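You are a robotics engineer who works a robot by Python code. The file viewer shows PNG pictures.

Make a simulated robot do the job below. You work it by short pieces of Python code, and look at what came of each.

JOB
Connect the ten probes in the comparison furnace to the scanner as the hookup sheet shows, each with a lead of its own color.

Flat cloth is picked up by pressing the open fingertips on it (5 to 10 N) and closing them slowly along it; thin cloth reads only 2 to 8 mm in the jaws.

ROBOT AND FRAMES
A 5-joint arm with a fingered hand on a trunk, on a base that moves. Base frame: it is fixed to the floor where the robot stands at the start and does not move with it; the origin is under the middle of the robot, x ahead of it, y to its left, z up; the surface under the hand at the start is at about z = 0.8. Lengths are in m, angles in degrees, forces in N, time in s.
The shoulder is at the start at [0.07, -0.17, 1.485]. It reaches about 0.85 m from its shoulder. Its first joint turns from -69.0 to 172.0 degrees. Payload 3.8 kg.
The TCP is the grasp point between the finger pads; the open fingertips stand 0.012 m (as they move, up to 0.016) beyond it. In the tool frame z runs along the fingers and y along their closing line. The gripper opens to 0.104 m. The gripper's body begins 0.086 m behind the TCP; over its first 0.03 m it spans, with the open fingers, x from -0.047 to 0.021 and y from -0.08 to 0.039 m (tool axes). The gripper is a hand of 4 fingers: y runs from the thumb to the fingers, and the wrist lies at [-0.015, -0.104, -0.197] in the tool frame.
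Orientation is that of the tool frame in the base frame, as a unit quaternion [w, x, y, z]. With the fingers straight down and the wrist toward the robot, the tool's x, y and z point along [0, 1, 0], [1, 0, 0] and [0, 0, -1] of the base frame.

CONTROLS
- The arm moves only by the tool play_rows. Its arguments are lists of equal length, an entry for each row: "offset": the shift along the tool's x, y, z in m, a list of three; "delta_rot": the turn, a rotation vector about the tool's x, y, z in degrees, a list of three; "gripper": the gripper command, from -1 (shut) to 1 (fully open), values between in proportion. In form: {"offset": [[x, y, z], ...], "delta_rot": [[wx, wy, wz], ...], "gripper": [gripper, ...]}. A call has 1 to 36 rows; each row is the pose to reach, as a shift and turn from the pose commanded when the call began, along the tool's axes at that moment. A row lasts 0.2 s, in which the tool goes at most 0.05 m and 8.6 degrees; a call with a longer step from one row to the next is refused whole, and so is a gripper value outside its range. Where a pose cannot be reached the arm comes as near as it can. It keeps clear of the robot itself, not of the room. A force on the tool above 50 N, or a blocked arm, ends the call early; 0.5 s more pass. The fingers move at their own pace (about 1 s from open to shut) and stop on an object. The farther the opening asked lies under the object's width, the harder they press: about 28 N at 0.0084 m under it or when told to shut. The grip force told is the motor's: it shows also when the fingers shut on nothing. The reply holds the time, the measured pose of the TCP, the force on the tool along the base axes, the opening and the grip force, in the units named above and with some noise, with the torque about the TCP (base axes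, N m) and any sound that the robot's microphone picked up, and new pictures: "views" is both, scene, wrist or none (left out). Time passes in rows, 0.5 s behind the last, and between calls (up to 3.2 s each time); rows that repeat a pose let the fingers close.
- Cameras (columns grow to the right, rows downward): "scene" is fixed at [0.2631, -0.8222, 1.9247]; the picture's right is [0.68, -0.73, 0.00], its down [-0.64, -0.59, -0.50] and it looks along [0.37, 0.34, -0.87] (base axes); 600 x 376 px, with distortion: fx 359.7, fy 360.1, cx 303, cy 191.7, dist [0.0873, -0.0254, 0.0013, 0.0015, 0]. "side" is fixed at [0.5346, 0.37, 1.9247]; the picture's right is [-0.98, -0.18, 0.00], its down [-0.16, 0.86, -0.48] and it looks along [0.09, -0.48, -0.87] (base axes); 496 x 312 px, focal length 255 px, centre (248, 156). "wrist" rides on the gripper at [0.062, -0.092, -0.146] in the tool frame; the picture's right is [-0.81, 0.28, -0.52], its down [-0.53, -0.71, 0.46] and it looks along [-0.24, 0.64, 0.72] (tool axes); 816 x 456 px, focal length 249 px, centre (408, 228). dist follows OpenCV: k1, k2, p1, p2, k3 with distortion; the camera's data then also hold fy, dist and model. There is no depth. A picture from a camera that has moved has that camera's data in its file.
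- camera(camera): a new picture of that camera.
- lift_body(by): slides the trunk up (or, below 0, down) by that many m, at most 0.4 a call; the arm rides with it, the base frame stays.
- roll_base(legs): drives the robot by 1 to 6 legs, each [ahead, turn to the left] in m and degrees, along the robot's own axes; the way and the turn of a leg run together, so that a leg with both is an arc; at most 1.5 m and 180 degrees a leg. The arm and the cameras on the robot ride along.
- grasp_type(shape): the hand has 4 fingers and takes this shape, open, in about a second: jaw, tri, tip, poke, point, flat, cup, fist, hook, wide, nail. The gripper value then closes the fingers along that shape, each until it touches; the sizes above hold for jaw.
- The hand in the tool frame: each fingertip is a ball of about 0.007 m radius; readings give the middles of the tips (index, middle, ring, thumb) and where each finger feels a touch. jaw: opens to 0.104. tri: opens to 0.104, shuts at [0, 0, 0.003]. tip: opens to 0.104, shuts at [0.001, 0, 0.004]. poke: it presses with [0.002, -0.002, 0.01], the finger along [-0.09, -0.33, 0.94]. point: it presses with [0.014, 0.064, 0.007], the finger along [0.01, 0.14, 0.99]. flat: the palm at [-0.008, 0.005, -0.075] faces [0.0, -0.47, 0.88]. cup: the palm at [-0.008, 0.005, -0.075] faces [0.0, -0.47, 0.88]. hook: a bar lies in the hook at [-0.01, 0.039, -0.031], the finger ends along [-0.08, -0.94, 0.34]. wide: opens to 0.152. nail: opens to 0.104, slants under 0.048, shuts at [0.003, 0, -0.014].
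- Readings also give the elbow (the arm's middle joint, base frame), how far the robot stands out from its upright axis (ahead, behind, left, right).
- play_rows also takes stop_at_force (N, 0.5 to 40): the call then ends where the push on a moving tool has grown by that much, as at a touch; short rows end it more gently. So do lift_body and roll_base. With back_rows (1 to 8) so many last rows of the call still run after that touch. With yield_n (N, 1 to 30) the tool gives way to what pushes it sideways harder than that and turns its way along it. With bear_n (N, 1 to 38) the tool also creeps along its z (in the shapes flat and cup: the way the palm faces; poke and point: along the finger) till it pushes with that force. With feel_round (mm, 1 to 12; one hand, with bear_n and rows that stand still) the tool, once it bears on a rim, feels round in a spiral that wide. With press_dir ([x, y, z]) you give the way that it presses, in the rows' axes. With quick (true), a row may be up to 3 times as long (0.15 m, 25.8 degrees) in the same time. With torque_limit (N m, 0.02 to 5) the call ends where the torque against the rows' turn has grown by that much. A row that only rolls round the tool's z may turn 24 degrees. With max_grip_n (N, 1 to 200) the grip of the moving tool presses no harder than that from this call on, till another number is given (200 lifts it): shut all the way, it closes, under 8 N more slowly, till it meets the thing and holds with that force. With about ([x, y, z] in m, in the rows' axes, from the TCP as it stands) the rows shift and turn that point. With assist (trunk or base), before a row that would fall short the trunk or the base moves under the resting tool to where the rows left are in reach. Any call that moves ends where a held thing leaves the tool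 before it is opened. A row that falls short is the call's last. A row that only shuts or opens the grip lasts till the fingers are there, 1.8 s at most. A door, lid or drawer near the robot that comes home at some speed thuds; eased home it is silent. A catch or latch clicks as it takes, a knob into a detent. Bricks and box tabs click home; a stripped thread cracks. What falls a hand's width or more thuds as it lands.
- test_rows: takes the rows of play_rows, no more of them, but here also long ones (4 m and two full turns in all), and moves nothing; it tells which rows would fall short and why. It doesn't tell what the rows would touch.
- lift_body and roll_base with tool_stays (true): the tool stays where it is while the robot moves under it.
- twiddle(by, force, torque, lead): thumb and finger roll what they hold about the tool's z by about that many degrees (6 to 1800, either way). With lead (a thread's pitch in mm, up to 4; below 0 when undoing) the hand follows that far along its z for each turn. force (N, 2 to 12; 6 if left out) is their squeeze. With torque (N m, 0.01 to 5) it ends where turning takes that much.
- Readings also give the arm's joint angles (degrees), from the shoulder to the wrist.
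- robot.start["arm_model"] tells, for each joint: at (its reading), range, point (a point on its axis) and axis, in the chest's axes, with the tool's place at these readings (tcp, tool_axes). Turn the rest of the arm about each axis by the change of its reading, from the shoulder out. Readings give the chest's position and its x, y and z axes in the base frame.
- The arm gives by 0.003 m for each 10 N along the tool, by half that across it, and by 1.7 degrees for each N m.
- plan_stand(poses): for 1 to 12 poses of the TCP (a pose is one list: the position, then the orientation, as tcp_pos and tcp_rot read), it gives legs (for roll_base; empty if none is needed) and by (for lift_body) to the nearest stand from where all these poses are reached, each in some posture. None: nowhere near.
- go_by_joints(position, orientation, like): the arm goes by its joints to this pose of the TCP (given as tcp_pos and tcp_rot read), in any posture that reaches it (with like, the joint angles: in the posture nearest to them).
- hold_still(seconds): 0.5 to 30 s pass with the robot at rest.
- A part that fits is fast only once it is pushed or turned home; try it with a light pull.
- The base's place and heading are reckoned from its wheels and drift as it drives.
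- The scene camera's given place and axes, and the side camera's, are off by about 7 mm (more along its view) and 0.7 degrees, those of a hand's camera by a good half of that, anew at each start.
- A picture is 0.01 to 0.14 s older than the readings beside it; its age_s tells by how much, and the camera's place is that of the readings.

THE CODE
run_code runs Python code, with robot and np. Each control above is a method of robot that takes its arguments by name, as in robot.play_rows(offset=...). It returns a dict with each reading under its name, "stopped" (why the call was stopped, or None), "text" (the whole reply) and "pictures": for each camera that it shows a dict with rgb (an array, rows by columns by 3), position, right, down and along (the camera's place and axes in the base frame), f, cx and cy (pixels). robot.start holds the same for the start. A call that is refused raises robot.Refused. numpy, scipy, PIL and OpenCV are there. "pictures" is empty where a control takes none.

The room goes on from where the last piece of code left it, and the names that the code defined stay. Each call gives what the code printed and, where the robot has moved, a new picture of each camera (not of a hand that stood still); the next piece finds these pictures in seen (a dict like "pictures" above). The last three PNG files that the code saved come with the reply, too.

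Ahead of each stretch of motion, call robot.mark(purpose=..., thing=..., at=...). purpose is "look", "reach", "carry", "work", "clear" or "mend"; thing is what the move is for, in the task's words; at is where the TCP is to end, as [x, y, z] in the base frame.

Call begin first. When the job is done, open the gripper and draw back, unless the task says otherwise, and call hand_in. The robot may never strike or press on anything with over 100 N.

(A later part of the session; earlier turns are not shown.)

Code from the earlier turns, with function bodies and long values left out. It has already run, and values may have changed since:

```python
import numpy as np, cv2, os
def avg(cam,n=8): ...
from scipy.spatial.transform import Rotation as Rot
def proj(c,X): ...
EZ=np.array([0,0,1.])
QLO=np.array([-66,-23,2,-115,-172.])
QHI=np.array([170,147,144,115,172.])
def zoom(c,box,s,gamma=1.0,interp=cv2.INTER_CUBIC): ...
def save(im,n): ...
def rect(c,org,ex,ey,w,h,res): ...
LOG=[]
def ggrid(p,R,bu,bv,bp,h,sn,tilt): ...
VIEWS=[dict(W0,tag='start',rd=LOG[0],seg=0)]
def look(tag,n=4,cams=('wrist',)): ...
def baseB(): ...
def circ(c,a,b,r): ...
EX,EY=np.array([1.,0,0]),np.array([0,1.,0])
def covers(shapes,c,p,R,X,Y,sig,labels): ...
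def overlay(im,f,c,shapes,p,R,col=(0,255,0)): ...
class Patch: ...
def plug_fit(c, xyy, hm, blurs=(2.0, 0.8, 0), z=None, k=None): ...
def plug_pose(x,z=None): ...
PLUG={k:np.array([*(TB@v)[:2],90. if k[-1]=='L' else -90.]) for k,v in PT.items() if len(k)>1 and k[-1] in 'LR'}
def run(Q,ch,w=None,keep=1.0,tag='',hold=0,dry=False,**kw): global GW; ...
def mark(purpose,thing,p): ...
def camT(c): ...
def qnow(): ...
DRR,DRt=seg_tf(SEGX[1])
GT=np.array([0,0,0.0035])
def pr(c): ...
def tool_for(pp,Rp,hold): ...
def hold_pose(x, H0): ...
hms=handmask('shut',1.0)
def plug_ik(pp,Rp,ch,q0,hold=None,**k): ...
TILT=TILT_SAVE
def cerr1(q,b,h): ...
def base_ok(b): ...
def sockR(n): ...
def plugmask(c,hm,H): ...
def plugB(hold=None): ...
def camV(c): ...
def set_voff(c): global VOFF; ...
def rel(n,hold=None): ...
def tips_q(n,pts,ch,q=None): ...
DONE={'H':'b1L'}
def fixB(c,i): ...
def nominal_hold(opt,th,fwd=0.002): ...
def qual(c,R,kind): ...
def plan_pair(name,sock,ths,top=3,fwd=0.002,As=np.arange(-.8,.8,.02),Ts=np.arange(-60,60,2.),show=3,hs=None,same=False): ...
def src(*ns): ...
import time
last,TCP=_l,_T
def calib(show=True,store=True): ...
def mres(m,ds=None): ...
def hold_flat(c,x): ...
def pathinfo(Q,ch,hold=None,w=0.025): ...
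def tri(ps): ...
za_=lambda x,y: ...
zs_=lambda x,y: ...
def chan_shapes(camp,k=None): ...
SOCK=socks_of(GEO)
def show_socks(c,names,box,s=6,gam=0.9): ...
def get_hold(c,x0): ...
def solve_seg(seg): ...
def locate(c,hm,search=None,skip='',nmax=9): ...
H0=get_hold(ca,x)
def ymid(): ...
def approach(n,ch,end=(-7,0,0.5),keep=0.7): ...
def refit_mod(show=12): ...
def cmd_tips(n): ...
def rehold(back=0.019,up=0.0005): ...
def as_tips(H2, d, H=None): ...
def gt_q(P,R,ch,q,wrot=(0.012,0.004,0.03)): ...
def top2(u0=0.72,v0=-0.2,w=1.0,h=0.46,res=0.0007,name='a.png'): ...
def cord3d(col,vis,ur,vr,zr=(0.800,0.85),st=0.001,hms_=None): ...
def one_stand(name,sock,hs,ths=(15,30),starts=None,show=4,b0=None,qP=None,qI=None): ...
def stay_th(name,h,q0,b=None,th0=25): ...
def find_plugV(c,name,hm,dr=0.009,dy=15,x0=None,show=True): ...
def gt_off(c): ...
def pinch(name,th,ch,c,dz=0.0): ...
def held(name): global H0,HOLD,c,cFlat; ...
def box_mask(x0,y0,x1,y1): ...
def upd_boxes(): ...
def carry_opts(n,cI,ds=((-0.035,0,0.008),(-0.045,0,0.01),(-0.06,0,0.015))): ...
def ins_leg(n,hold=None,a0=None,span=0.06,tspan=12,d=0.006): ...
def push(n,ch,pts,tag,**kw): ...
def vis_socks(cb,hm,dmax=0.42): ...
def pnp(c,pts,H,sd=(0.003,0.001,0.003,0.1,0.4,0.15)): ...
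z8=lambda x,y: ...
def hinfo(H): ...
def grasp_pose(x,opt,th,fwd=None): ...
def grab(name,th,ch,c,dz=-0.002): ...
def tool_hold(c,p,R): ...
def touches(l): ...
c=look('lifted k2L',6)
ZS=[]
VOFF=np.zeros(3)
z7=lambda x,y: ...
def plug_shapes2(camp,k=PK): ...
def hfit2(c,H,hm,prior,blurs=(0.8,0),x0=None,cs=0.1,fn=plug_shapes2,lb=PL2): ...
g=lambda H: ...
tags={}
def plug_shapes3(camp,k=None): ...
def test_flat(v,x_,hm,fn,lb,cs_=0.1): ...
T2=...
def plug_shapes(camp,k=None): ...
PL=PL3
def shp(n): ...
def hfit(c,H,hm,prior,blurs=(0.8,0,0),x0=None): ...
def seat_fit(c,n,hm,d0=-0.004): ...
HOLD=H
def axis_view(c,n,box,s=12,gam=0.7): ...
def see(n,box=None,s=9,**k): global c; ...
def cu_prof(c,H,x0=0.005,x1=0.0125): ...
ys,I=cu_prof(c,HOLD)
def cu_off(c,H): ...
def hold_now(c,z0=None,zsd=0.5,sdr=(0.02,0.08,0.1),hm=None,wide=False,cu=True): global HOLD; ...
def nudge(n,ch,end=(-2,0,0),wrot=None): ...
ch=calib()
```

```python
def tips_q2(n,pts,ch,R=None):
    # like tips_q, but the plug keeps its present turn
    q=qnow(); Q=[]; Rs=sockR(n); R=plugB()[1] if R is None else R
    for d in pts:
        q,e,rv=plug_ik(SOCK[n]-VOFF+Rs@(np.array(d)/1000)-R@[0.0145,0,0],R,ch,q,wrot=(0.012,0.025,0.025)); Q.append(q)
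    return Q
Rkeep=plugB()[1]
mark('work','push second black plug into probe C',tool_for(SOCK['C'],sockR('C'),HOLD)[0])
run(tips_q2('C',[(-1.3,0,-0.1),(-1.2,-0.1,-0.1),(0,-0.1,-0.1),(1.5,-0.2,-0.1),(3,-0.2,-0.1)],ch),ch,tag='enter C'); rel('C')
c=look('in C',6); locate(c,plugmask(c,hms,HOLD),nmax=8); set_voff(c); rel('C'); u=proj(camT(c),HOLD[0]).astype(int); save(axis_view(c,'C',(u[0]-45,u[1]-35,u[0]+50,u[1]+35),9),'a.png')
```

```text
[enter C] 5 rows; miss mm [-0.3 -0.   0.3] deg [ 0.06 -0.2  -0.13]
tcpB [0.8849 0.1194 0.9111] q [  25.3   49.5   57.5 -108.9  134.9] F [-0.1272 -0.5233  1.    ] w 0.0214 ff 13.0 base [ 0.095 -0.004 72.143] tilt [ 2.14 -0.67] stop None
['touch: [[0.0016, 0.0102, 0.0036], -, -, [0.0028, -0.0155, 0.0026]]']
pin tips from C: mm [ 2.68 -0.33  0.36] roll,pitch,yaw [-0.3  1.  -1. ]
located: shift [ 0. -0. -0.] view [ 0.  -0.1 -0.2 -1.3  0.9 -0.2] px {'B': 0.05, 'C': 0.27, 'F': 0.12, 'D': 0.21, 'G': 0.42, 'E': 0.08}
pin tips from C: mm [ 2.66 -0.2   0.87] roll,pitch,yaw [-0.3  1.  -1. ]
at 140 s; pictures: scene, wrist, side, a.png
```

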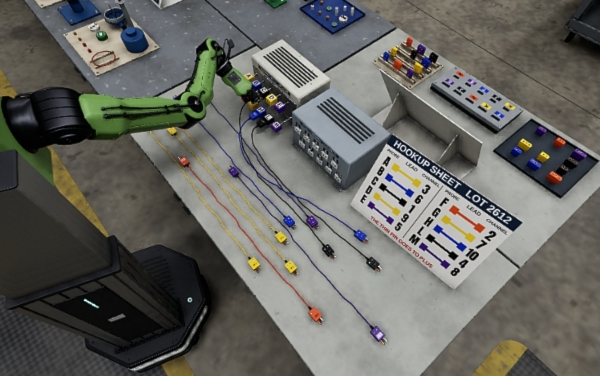

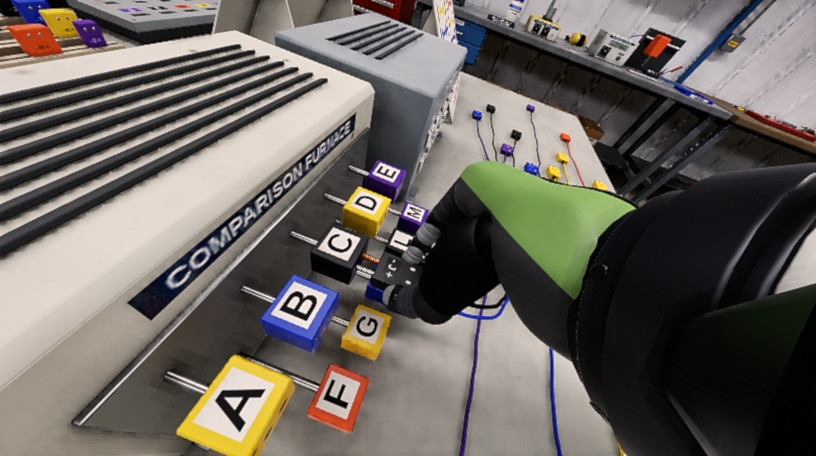

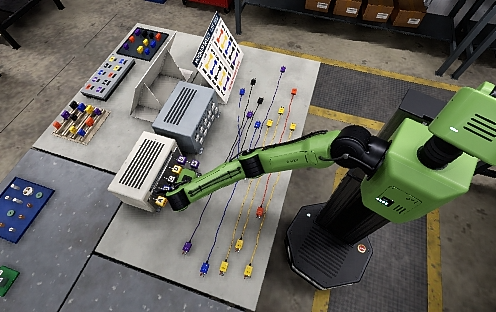

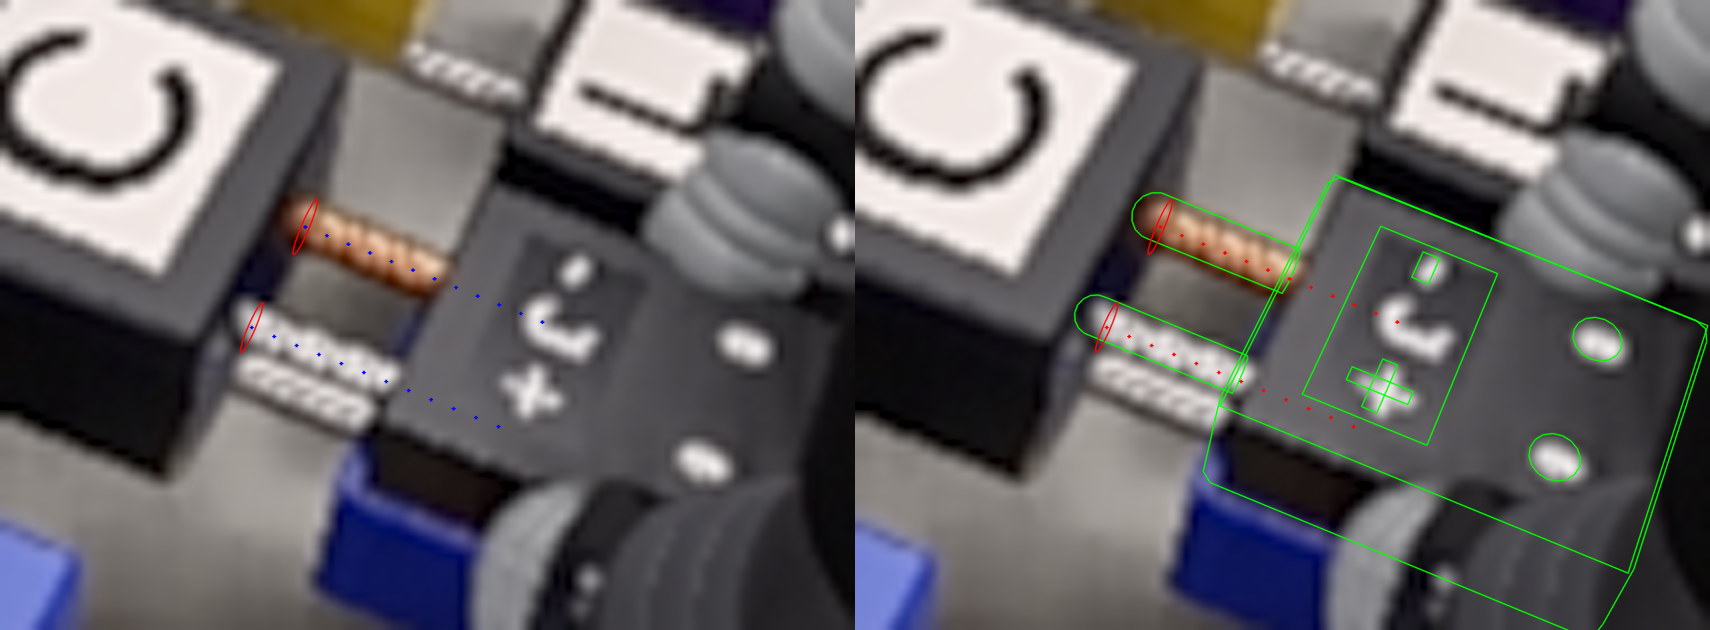

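```python
run(tips_q2('C',[(4.5,-0.1,0.9),(6.5,-0.1,0.9),(8.5,-0.1,0.9),(10,-0.1,0.9)],ch),ch,tag='enter C') if calib(store=False) is not None else 0; rel('C'); print('torque',(DRR@last['ft_torque']).round(2))
c=look('in C',6); locate(c,plugmask(c,hms,HOLD),nmax=8); set_voff(c); rel('C'); seat_fit(c,'C',hms,d0=-0.007); save(axis_view(c,'C',(u[0]-45,u[1]-35,u[0]+50,u[1]+35),9),'a.png')
```

```text
calib dp [-0.2 -2.  -2.2] dr [-0.2  0.3  0.1] err 17.8 bias [-3.5 -0.3  8.3 -8.2  3.3]
[enter C] 4 rows; miss mm [ 0.  -0.3  1. ] deg [-0.17  0.12  0.21]
tcpB [0.8923 0.119  0.9122] q [  26.5   49.8   55.4 -107.1  134. ] F [-5.0771  0.1829 -0.6   ] w 0.0204 ff 28.1 base [ 0.095 -0.003 72.141] tilt [ 2.09 -0.67] stop None
['touch: [[0.0007, 0.0112, 0.003], -, -, [0.0018, -0.0137, 0.0032]]']
pin tips from C: mm [ 9.99 -0.26  1.86] roll,pitch,yaw [ 0.2  1.1 -0.7]
torque [0.04 0.01 0.  ]
located: shift [-0.  -0.1  0. ] view [-0.3 -0.4 -0.2 -0.3  0.7  0. ] px {'B': 0.04, 'C': 0.21, 'D': 0.35, 'F': 0.07, 'G': 0.2, 'E': 0.14}
pin tips from C: mm [ 9.7  -0.45  1.68] roll,pitch,yaw [ 0.2  1.1 -0.7]
plug face from C mm [-6.68 -0.38  0.05] deg [0.5 1.6 2.9] rms 0.067
at 141 s; pictures: scene, wrist, side, a.png
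```

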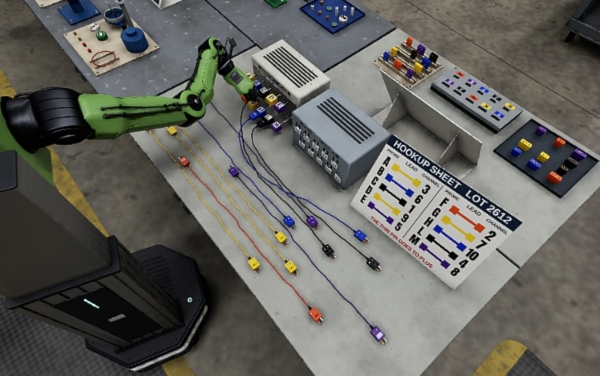

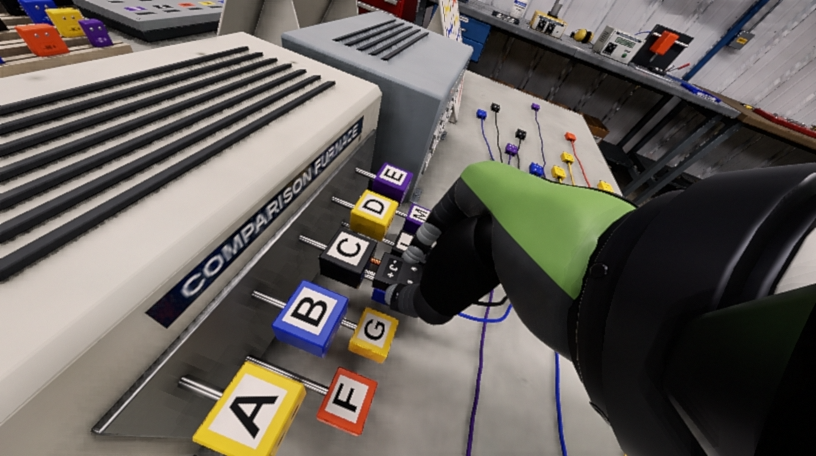

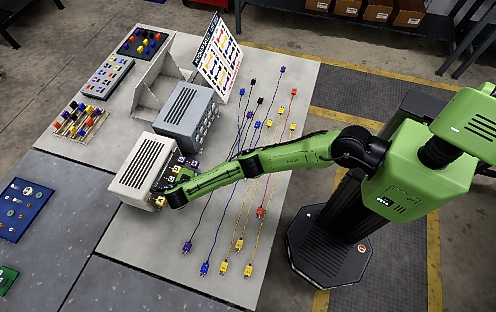

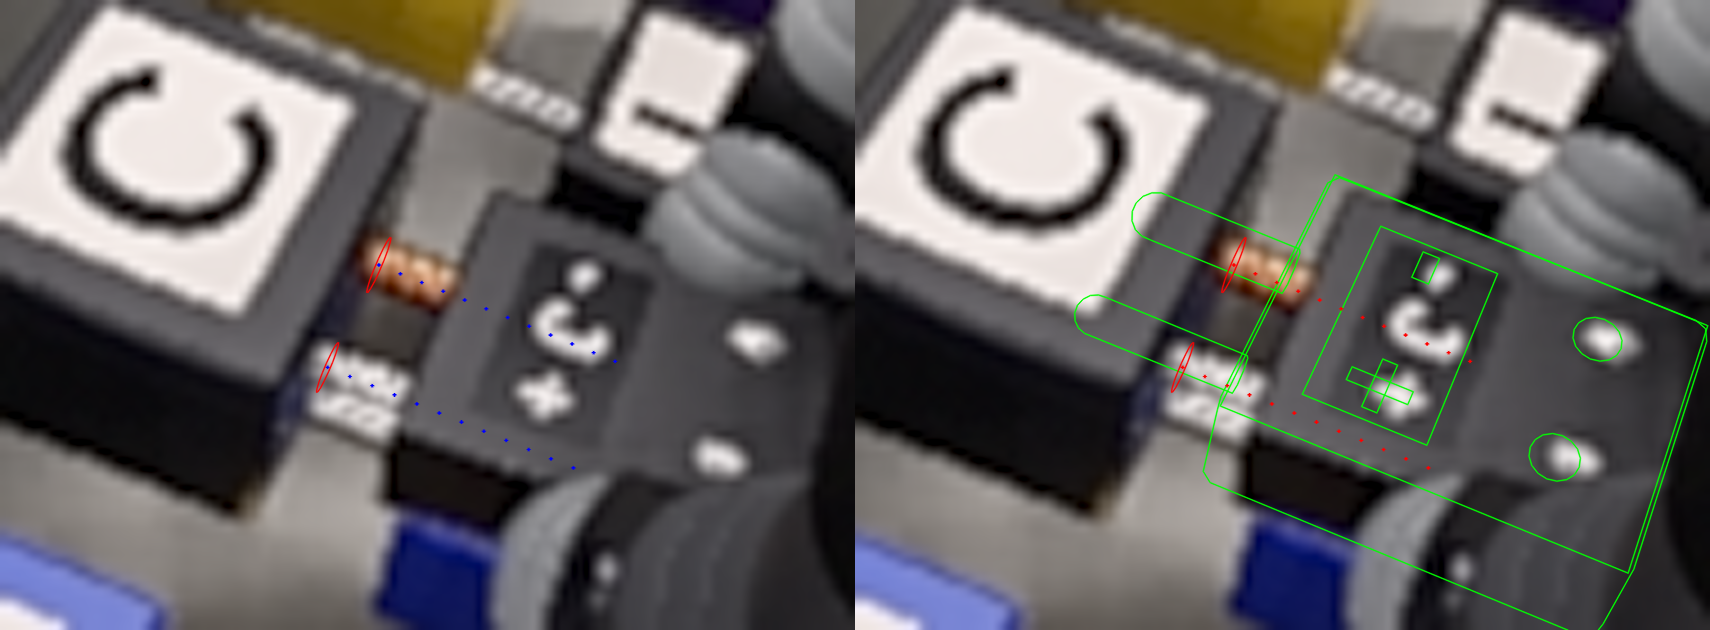

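```python
run(tips_q2('C',[(12.5,1.0,0.3),(15.5,1.9,0),(18.5,2.4,-0.2),(21,2.6,-0.3),(23,2.6,-0.3),(24.5,2.6,-0.3)],ch),ch,tag='home C'); rel('C'); print('torque',(DRR@last['ft_torque']).round(2))
c=look('home C',6); locate(c,plugmask(c,hms,HOLD),nmax=8,skip='C'); set_voff(c); seat_fit(c,'C',hms,d0=-0.001); save(zoom(c,(320,215,450,330),7,0.7)[0],'a.png')
```

```text
[home C] 6 rows; miss mm [-6.  -0.6  0.6] deg [-0.55  0.48 -0.32]
tcpB [0.901  0.1211 0.9108] q [  29.5   49.9   50.4 -103.5  132.6] F [-16.1924  -1.9124   1.1   ] w 0.0196 ff 27.7 base [ 0.095 -0.004 72.141] tilt [ 1.95 -0.67] stop None
['touch: [[-0.0003, 0.0114, 0.0027], -, -, [0.0001, -0.0143, 0.002]]', 'heard: snap']
pin tips from C: mm [18.44  1.74 -0.01] roll,pitch,yaw [ 1.9  1.6 -0.8]
torque [-0.05  0.01 -0.07]
located: shift [ 0.1 -0.1  0. ] view [ 0.3 -1.2  0.1 -0.1  0.6  0.7] px {'B': 0.09, 'D': 0.08, 'F': 0.08, 'G': 0.39, 'E': 0.26}
plug face from C mm [ 1.03  0.08 -0.02] deg [ 1.3 -1.6  1.3] rms 0.049
at 142 s; pictures: scene, wrist, side, a.png
```

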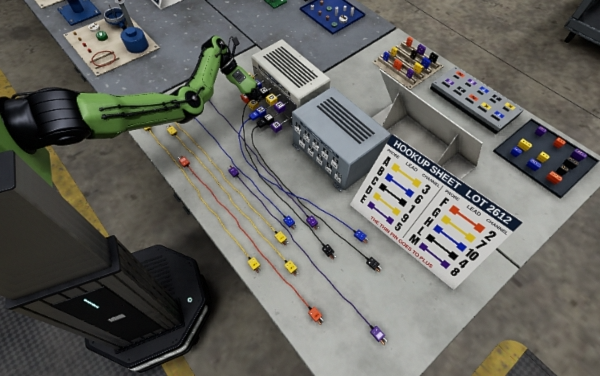

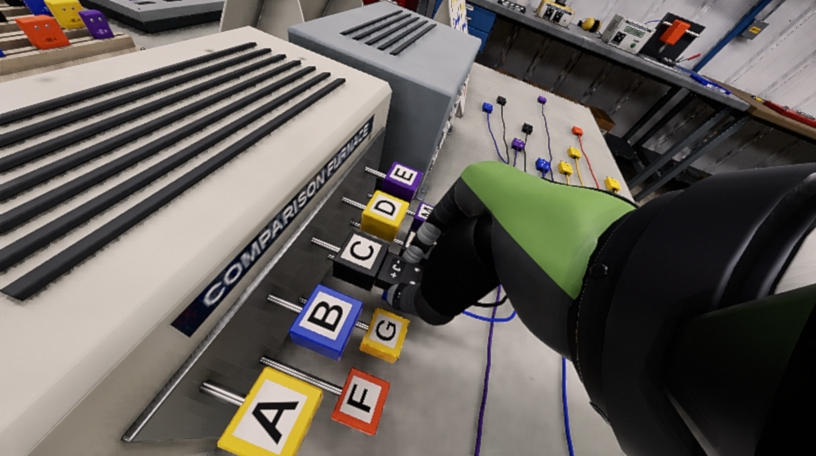

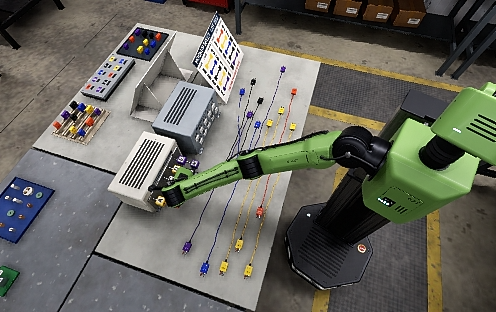

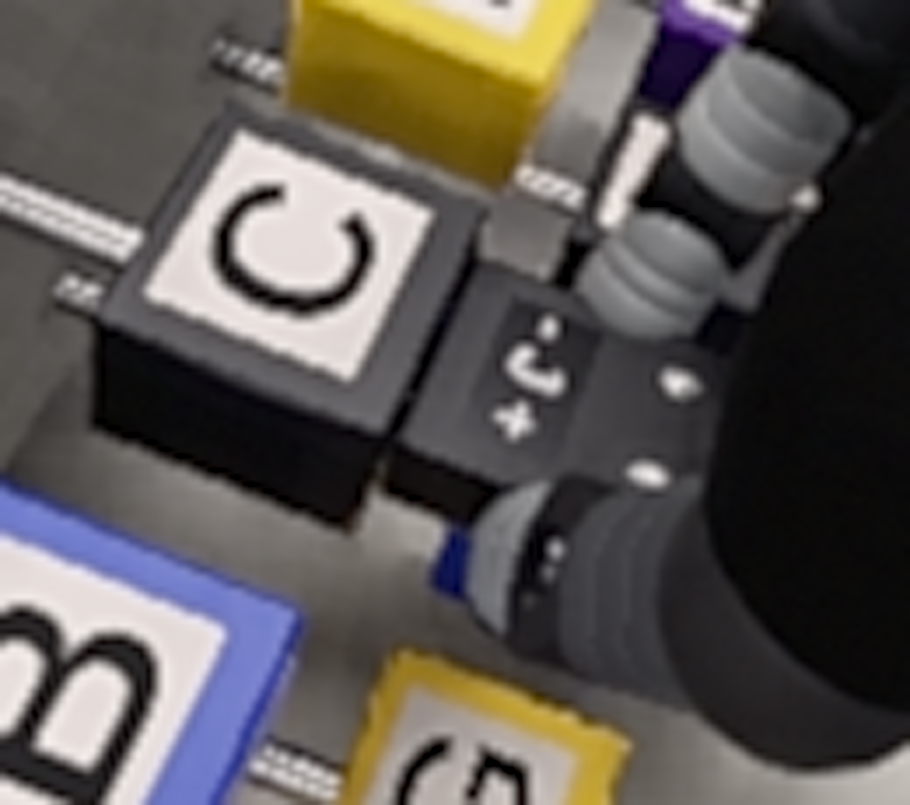

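```python
DONE['C']='k2L'; upd_boxes(); top2(v0=-0.28,w=1.1)
print({k:np.round(v,3).tolist() for k,v in PLUG.items()})
t0=time.time(); PP=plan_pair('b2R','6',(25,30,35,40,45),show=6,top=3); print(time.time()-t0)
```

```text
{'b1L': [0.828, 0.178, 101.014], 'b1R': [0.843, -0.558, -90.0], 'k1L': [0.814, -0.027, 91.113], 'k1R': [0.809, -0.76, -89.844], 'p1L': [0.787, 0.344, 87.171], 'p1R': [0.75, -0.39, -90.0], 'k2L': [0.746, 0.186, 49.926], 'k2R': [0.722, -0.702, -90.239], 'b2L': [0.686, 0.397, 90.613], 'b2R': [0.688, -0.339, -88.641], 'p2L': [0.659, -0.049, 90.577], 'p2R': [0.659, -0.783, -89.184], 'y1L': [0.614, 0.368, 90.0], 'y1R': [0.631, -0.368, -90.0], 'y2L': [0.583, 0.268, 90.914], 'y2R': [0.59, -0.468, -89.292], 'oL': [0.542, 0.108, 91.202], 'oR': [0.555, -0.627, -88.882], 'y3R': [0.507, -0.383, -88.474], 'y3L': [0.517, 0.352, 90.0]}
6.226221799850464
at 142 s; pictures: a.png
```

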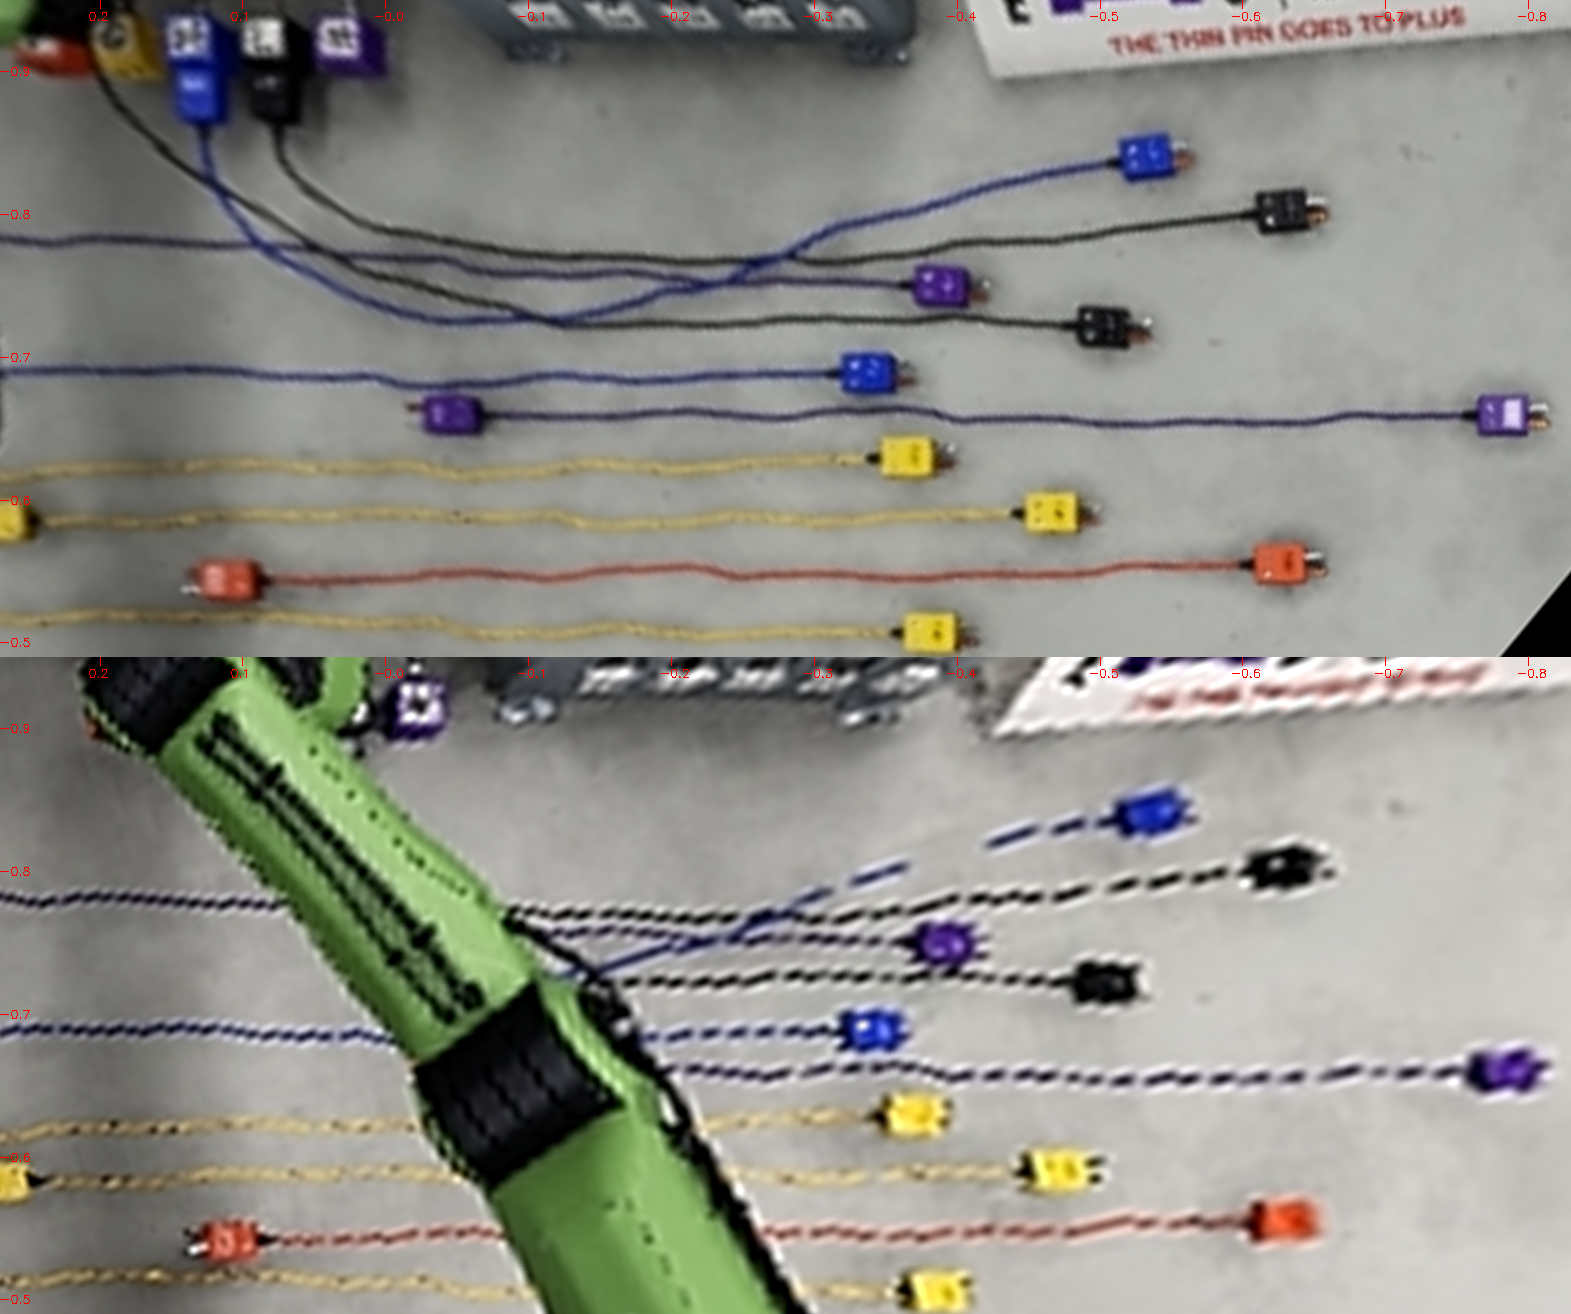

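```python
PLUG.update(b1R=np.array([0.84,-0.533,-83.]),k1R=np.array([0.802,-0.627,-87.]),k2R=np.array([0.722,-0.502,-91.]))
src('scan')
def allstands(p,R,kind,hs=np.arange(1.04,1.49,0.04),psis=range(30,121,10),ubs=(0.05,0.10,0.145),top=4,qmax=100):
    out=[]; V=np.arange(-1.0,0.6,0.01)
    for h in hs:
      for ps in psis:
        for ub in ubs:
          for sn in(1,-1):
            g,q,nn=ggrid(p,R,V*0+ub,V,V*0+ps,h,sn,TILT); ok=(q>QLO).all(-1)&(q<QHI).all(-1)
            for i in np.where(ok[:-1]&ok[1:]&(g[:-1]*g[1:]<0)&(np.abs(q[:-1]-q[1:]).max(-1)<30))[0]:
                t=g[i]/(g[i]-g[i+1]); c_=dict(a=0,t=0,h=h,b=np.array([ub,V[i]+0.01*t,ps]),q=q[i]+t*(q[i+1]-q[i]))
                if c_['q'][0]>qmax: continue
                qual(c_,R,kind); c_['gap'],c_['nb']=cerr1(c_['q'],c_['b'],h); c_['tot']=c_['qc']+(max(c_['gap']-0.017,0)/0.005)**2+(0 if base_ok(c_['b']) else 5); out.append(c_)
    out.sort(key=lambda c:c['tot']); print(len(out),'stands')
    for c_ in out[:top]: pr(c_)
    return out
for th in(20,30,40,48):
    print('--- theta',th); allstands(*grasp_pose(PLUG['b2R'],'R',th),'pick',top=2); allstands(*tool_for(SOCK['6']-[0.006,0,0],sockR('6'),nominal_hold('R',th)),'ins',top=3)
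```

```text
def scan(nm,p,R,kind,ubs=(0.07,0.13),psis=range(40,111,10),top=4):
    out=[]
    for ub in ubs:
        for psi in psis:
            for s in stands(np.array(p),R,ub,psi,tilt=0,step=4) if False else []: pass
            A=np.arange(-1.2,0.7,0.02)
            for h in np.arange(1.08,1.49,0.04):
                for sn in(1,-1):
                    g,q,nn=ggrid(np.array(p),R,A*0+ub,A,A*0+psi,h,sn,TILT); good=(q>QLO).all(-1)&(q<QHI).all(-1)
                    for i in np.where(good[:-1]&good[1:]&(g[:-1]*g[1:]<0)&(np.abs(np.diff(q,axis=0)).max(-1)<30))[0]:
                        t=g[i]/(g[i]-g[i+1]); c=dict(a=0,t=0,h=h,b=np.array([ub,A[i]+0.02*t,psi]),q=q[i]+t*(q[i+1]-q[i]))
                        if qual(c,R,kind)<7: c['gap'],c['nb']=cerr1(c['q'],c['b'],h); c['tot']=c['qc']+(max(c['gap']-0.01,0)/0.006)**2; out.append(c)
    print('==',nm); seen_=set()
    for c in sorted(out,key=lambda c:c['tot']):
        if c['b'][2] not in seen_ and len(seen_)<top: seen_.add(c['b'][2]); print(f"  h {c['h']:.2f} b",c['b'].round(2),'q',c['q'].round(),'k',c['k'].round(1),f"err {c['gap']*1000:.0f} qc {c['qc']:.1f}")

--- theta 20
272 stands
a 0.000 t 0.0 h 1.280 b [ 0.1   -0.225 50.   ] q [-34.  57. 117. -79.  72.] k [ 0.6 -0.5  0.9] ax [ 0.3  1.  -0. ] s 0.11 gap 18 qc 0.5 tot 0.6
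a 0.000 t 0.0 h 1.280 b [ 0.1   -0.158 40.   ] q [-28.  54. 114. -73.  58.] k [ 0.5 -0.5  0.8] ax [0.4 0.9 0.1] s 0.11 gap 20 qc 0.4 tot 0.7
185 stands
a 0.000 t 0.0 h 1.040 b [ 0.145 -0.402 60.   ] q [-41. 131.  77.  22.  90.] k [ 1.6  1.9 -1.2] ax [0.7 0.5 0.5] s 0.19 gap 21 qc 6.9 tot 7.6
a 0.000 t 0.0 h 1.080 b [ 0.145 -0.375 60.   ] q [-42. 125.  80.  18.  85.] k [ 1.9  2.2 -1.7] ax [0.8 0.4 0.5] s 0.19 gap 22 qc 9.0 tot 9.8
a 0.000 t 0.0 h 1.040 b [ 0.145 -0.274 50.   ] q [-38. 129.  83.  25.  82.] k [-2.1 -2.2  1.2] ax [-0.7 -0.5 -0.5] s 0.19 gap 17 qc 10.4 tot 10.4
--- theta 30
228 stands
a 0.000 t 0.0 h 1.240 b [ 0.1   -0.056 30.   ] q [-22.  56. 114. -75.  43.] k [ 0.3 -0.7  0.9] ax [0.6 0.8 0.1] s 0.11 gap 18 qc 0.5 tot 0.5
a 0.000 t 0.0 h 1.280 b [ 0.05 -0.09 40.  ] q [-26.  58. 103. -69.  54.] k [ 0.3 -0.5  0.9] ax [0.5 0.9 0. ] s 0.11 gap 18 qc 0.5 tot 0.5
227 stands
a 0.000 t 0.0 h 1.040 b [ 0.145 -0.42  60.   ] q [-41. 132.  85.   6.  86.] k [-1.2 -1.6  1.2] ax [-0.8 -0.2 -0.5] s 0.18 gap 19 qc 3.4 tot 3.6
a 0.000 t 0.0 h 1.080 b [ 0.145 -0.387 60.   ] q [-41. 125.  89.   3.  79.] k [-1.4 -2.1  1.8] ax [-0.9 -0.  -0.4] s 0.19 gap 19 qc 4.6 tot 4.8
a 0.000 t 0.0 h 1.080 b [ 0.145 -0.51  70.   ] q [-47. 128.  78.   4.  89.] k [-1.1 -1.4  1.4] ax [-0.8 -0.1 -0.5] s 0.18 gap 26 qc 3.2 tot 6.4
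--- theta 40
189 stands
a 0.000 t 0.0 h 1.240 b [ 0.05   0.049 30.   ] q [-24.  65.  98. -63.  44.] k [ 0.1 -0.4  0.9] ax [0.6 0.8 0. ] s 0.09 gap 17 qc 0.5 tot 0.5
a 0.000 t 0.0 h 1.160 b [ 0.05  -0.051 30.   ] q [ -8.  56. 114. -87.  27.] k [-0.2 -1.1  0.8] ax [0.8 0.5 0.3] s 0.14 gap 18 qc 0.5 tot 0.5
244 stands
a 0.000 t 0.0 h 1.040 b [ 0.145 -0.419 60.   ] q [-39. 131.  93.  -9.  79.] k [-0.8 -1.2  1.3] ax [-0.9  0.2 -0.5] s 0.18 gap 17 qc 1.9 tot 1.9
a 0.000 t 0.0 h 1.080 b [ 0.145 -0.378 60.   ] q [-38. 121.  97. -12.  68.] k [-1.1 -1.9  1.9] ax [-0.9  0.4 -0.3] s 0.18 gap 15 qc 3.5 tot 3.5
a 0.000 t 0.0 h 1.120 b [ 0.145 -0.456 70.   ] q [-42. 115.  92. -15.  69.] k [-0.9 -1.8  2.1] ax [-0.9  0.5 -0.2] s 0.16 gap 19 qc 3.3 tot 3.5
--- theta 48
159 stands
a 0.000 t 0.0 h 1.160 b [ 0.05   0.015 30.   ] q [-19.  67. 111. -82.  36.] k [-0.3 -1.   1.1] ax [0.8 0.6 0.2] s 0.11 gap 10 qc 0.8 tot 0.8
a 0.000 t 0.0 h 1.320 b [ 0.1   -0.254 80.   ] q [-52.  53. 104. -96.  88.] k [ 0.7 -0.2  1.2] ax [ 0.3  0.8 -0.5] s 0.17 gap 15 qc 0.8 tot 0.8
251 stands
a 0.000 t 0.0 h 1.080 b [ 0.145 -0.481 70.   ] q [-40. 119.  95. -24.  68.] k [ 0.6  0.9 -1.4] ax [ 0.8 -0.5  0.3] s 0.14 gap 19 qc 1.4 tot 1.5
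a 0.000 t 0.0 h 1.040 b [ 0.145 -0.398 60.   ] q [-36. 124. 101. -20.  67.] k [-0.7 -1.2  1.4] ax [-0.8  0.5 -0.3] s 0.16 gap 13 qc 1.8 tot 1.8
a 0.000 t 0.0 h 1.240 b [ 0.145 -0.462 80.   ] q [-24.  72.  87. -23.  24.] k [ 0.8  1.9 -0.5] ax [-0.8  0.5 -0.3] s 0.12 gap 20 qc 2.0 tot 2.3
at 142 s; pictures: none, as the robot has not moved
```

```python
v=VIEWS[tags['swing'][0]]; ct=camT(v); ims=[]
for th in(30,45,55):
    H=nominal_hold('R',th); im,f_=zoom(ct,(345,215,495,345),4,0.5); overlay(im,f_,ct,[s for s in plug_shapes(H[1].T@(ct['position']-H[0])) if s[0] in('hull','f2','f0','ag','cu','scr','lbl','boot')],*H); ims.append(im)
save(np.hstack(ims),'a.png')
T0=TILT.copy(); TILT=np.eye(3); _bo=base_ok; base_ok=lambda b:True
for th in(30,40,48):
  for n in('6','5'):
    print('--- level, theta',th,n); allstands(*tool_for(SOCK[n]-[0.006,0,0],sockR(n),nominal_hold('R',th)),'ins',top=3,ubs=(0.19,0.23,0.27),psis=range(0,121,10))
TILT=T0; base_ok=_bo
```

```text
--- level, theta 30 6
331 stands
a 0.000 t 0.0 h 1.080 b [ 0.27  -0.551 70.   ] q [-47. 135.  95. -11.  98.] k [ 0.5  0.9 -1.2] ax [0.8 0.1 0.5] s 0.17 gap 1 qc 1.0 tot 1.0
a 0.000 t 0.0 h 1.360 b [  0.27   -0.541 100.   ] q [-32.  62.  68.  -8.  42.] k [ 0.7  1.3 -0.7] ax [-0.9  0.4 -0. ] s 0.14 gap 1 qc 1.2 tot 1.2
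a 0.000 t 0.0 h 1.120 b [ 0.27  -0.616 80.   ] q [-53. 128.  86. -11.  98.] k [ 0.6  0.8 -1.3] ax [0.8 0.1 0.5] s 0.16 gap 1 qc 1.3 tot 1.3
--- level, theta 30 5
355 stands
a 0.000 t 0.0 h 1.160 b [ 0.27  -0.699 70.   ] q [-46. 130.  98. -14.  92.] k [ 0.5  1.1 -1.5] ax [ 0.9 -0.   0.5] s 0.17 gap 1 qc 1.2 tot 1.2
a 0.000 t 0.0 h 1.400 b [  0.27   -0.728 100.   ] q [-35.  66.  71. -10.  47.] k [ 0.6  1.5 -0.9] ax [-0.9  0.4 -0.1] s 0.14 gap 1 qc 1.2 tot 1.2
a 0.000 t 0.0 h 1.440 b [  0.27   -0.706 100.   ] q [-30.  58.  64.  -5.  38.] k [ 0.7  1.2 -0.6] ax [-0.9  0.5  0. ] s 0.14 gap 1 qc 1.2 tot 1.2
--- level, theta 40 6
320 stands
a 0.000 t 0.0 h 1.320 b [  0.27   -0.604 100.   ] q [-23.  61.  71. -21.  30.] k [ 0.5  1.  -0. ] ax [-0.8  0.6 -0.1] s 0.11 gap 0 qc 0.6 tot 0.6
a 0.000 t 0.0 h 1.320 b [  0.27   -0.667 110.   ] q [-24.  63.  59. -16.  39.] k [ 0.5  1.1 -0.1] ax [-0.9  0.5 -0.2] s 0.10 gap 0 qc 0.6 tot 0.6
a 0.000 t 0.0 h 1.280 b [  0.27   -0.609 100.   ] q [-31.  70.  78. -25.  42.] k [ 0.3  1.4 -0.3] ax [-0.9  0.4 -0.3] s 0.10 gap 0 qc 0.6 tot 0.6
--- level, theta 40 5
334 stands
a 0.000 t 0.0 h 1.360 b [  0.27  -0.78 100.  ] q [-27.  65.  75. -23.  36.] k [ 0.4  1.2 -0.1] ax [-0.9  0.5 -0.2] s 0.11 gap 0 qc 0.6 tot 0.6
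a 0.000 t 0.0 h 1.360 b [  0.27   -0.845 110.   ] q [-29.  67.  63. -17.  45.] k [ 0.4  1.2 -0.2] ax [-0.9  0.4 -0.3] s 0.10 gap 0 qc 0.6 tot 0.6
a 0.000 t 0.0 h 1.360 b [ 0.27  -0.704 90.   ] q [-26.  63.  85. -25.  27.] k [ 0.4  1.2 -0.1] ax [-0.8  0.5 -0.1] s 0.12 gap 0 qc 0.7 tot 0.7
--- level, theta 48 6
324 stands
a 0.000 t 0.0 h 1.240 b [  0.27   -0.647 100.   ] q [-22.  68.  81. -34.  31.] k [0.3 0.9 0.2] ax [-0.8  0.5 -0.2] s 0.08 gap 0 qc 0.4 tot 0.4
a 0.000 t 0.0 h 1.240 b [ 0.27  -0.576 90.   ] q [-18.  63.  91. -37.  19.] k [0.4 0.8 0.3] ax [-0.8  0.6 -0. ] s 0.09 gap 0 qc 0.5 tot 0.5
a 0.000 t 0.0 h 1.280 b [  0.27   -0.721 110.   ] q [-12.  61.  57. -23.  24.] k [0.4 0.6 0.3] ax [-0.8  0.6 -0. ] s 0.07 gap 1 qc 0.5 tot 0.5
--- level, theta 48 5
345 stands
a 0.000 t 0.0 h 1.320 b [  0.27  -0.83 100.  ] q [-15.  62.  76. -32.  22.] k [0.4 0.7 0.4] ax [-0.8  0.6 -0. ] s 0.09 gap 1 qc 0.4 tot 0.4
a 0.000 t 0.0 h 1.320 b [  0.27   -0.888 110.   ] q [-21.  67.  64. -26.  34.] k [0.3 0.8 0.3] ax [-0.8  0.5 -0.2] s 0.07 gap 0 qc 0.4 tot 0.4
a 0.000 t 0.0 h 1.280 b [ 0.27  -0.746 90.   ] q [-23.  70.  94. -38.  27.] k [0.2 1.1 0.1] ax [-0.8  0.5 -0.2] s 0.08 gap 0 qc 0.5 tot 0.5
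at 142 s; pictures: a.png
```

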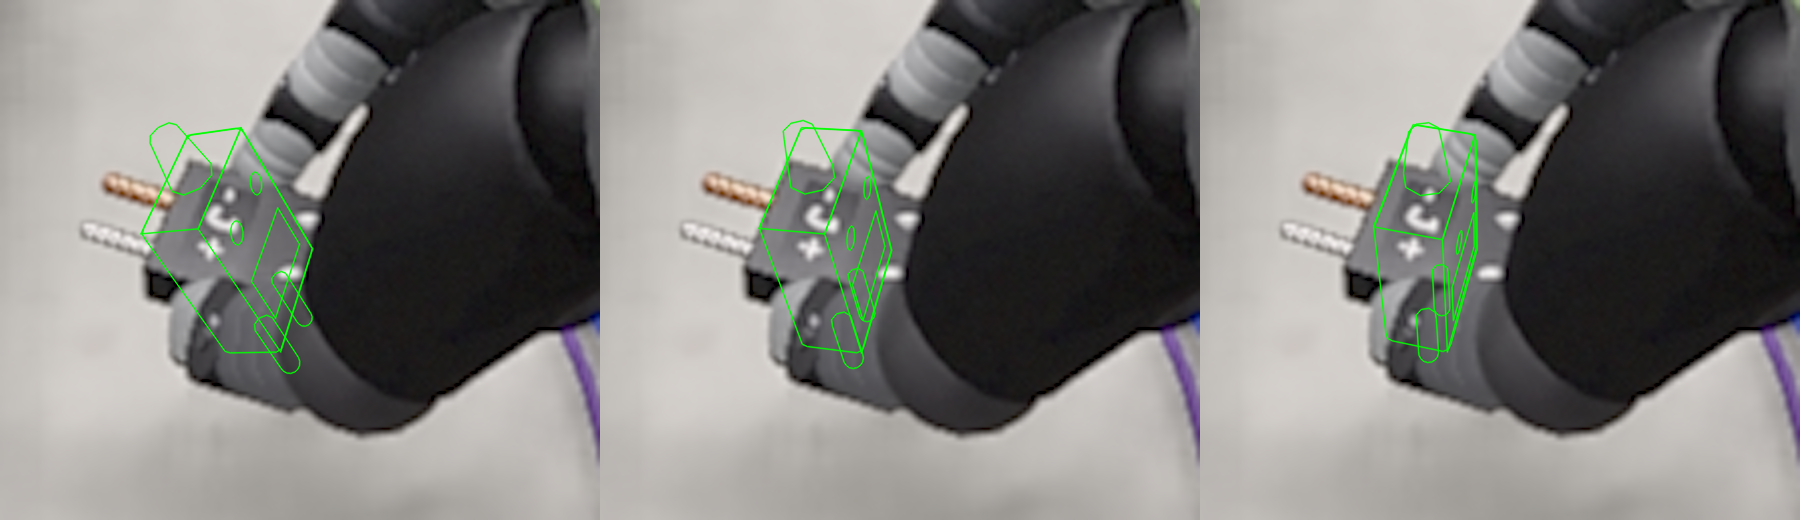

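```python
ims=[]
for i,cam in enumerate(('scene','side')):
    cf=fixB(avg(cam,4),i); im=rect(cf,np.array([0.15,-0.35,0.01]),-EY,-EX,1.9,1.0,0.002); im=((im/255.)**0.6*255).astype(np.uint8)
    for v_ in np.arange(-1.2,0.61,0.2): x_=int((0.6-v_)/0.002); cv2.line(im,(x_,0),(x_,8),(255,0,0),1); cv2.putText(im,f'{v_:.1f}',(x_-12,20),0,0.4,(255,0,0))
    for u_ in np.arange(-0.3,0.65,0.1): y=int((0.65-u_)/0.002); cv2.line(im,(0,y),(8,y),(255,0,0),1); cv2.putText(im,f'{u_:.1f}',(10,y+4),0,0.4,(255,0,0))
    b=baseB(); cv2.circle(im,(int((0.6-b[1])/0.002),int((0.65-b[0])/0.002)),4,(0,255,0),-1); ims.append(im)
save(np.hstack(ims),'a.png')
save(np.hstack([zoom(avg('side',4),(250,60,496,312),3,0.6)[0],zoom(avg('scene',4),(0,124,300,376),3,0.6)[0]]),'b.png')
for l in LOG:
    if l['tag'] in('start','','roll') and 'chest axes' in l: print(l['tag'],l['robot x, y, heading'],np.round(np.degrees(np.array(l['chest axes'])[:,2][:2]),2),l['stands out'])
print(robot.start['text'][-1500:])
```

```text
start [-0.0024, 0.0004, 0.0] [-1.44  0.02] [0.581, 0.271, 0.309, 0.509]
 [-0.0024, 0.0004, 0.0] [-1.44  0.01] [0.572, 0.271, 0.309, 0.507]
roll [0.1389, 0.0796, 59.2] [-0.18  2.01] [0.564, 0.272, 0.31, 0.501]
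roll [0.1234, 0.0431, 59.2] [-0.07  2.26] [0.352, 0.272, 0.31, 0.661]
roll [0.0371, -0.1374, 74.6] [-0.06  2.26] [0.409, 0.272, 0.309, 0.666]
roll [0.0929, -0.0378, 48.7] [-0.02  2.24] [0.439, 0.272, 0.31, 0.627]
roll [0.04, -0.1353, 68.9] [0.01 2.23] [0.452, 0.272, 0.31, 0.685]
roll [0.0883, -0.0171, 64.0] [0.03 2.23] [0.5, 0.272, 0.31, 0.698]
clock: 0.0
tcp_pos: [0.5046, -0.3287, 1.1462]
tcp_rot: [-0.001, 0.706, 0.708, 0.002]
wrist_force: [-0.1, -0.1, -0.3]
ft_torque: [0.0, 0.02, -0.04]
grip_width: 0.1035
finger_force: 0.1
shape: jaw
fingertips: [[0.006, 0.058, 0.0034], [-0.0108, 0.0591, 0.0039], [-0.0277, 0.0599, -0.0005], [0.0001, -0.0591, 0.0013]]
joint angles: [-51.3, 129.8, 0.0, 119.1, 0.0, -28.8, 129.8]
elbow: [0.2567, -0.4283, 1.5994]
trunk travel left (down, up): [-0.937, 0.003]
robot x, y, heading: [-0.0024, 0.0004, 0.0]
stands out: [0.581, 0.271, 0.309, 0.509]
chest position: [0.0365, 0.0008, 1.4881]
chest axes: [[0.9997, 0.0002, -0.0251], [-0.0001, 1.0, 0.0003], [0.0251, -0.0003, 0.9997]]
at 142 s; pictures: a.png, b.png
```

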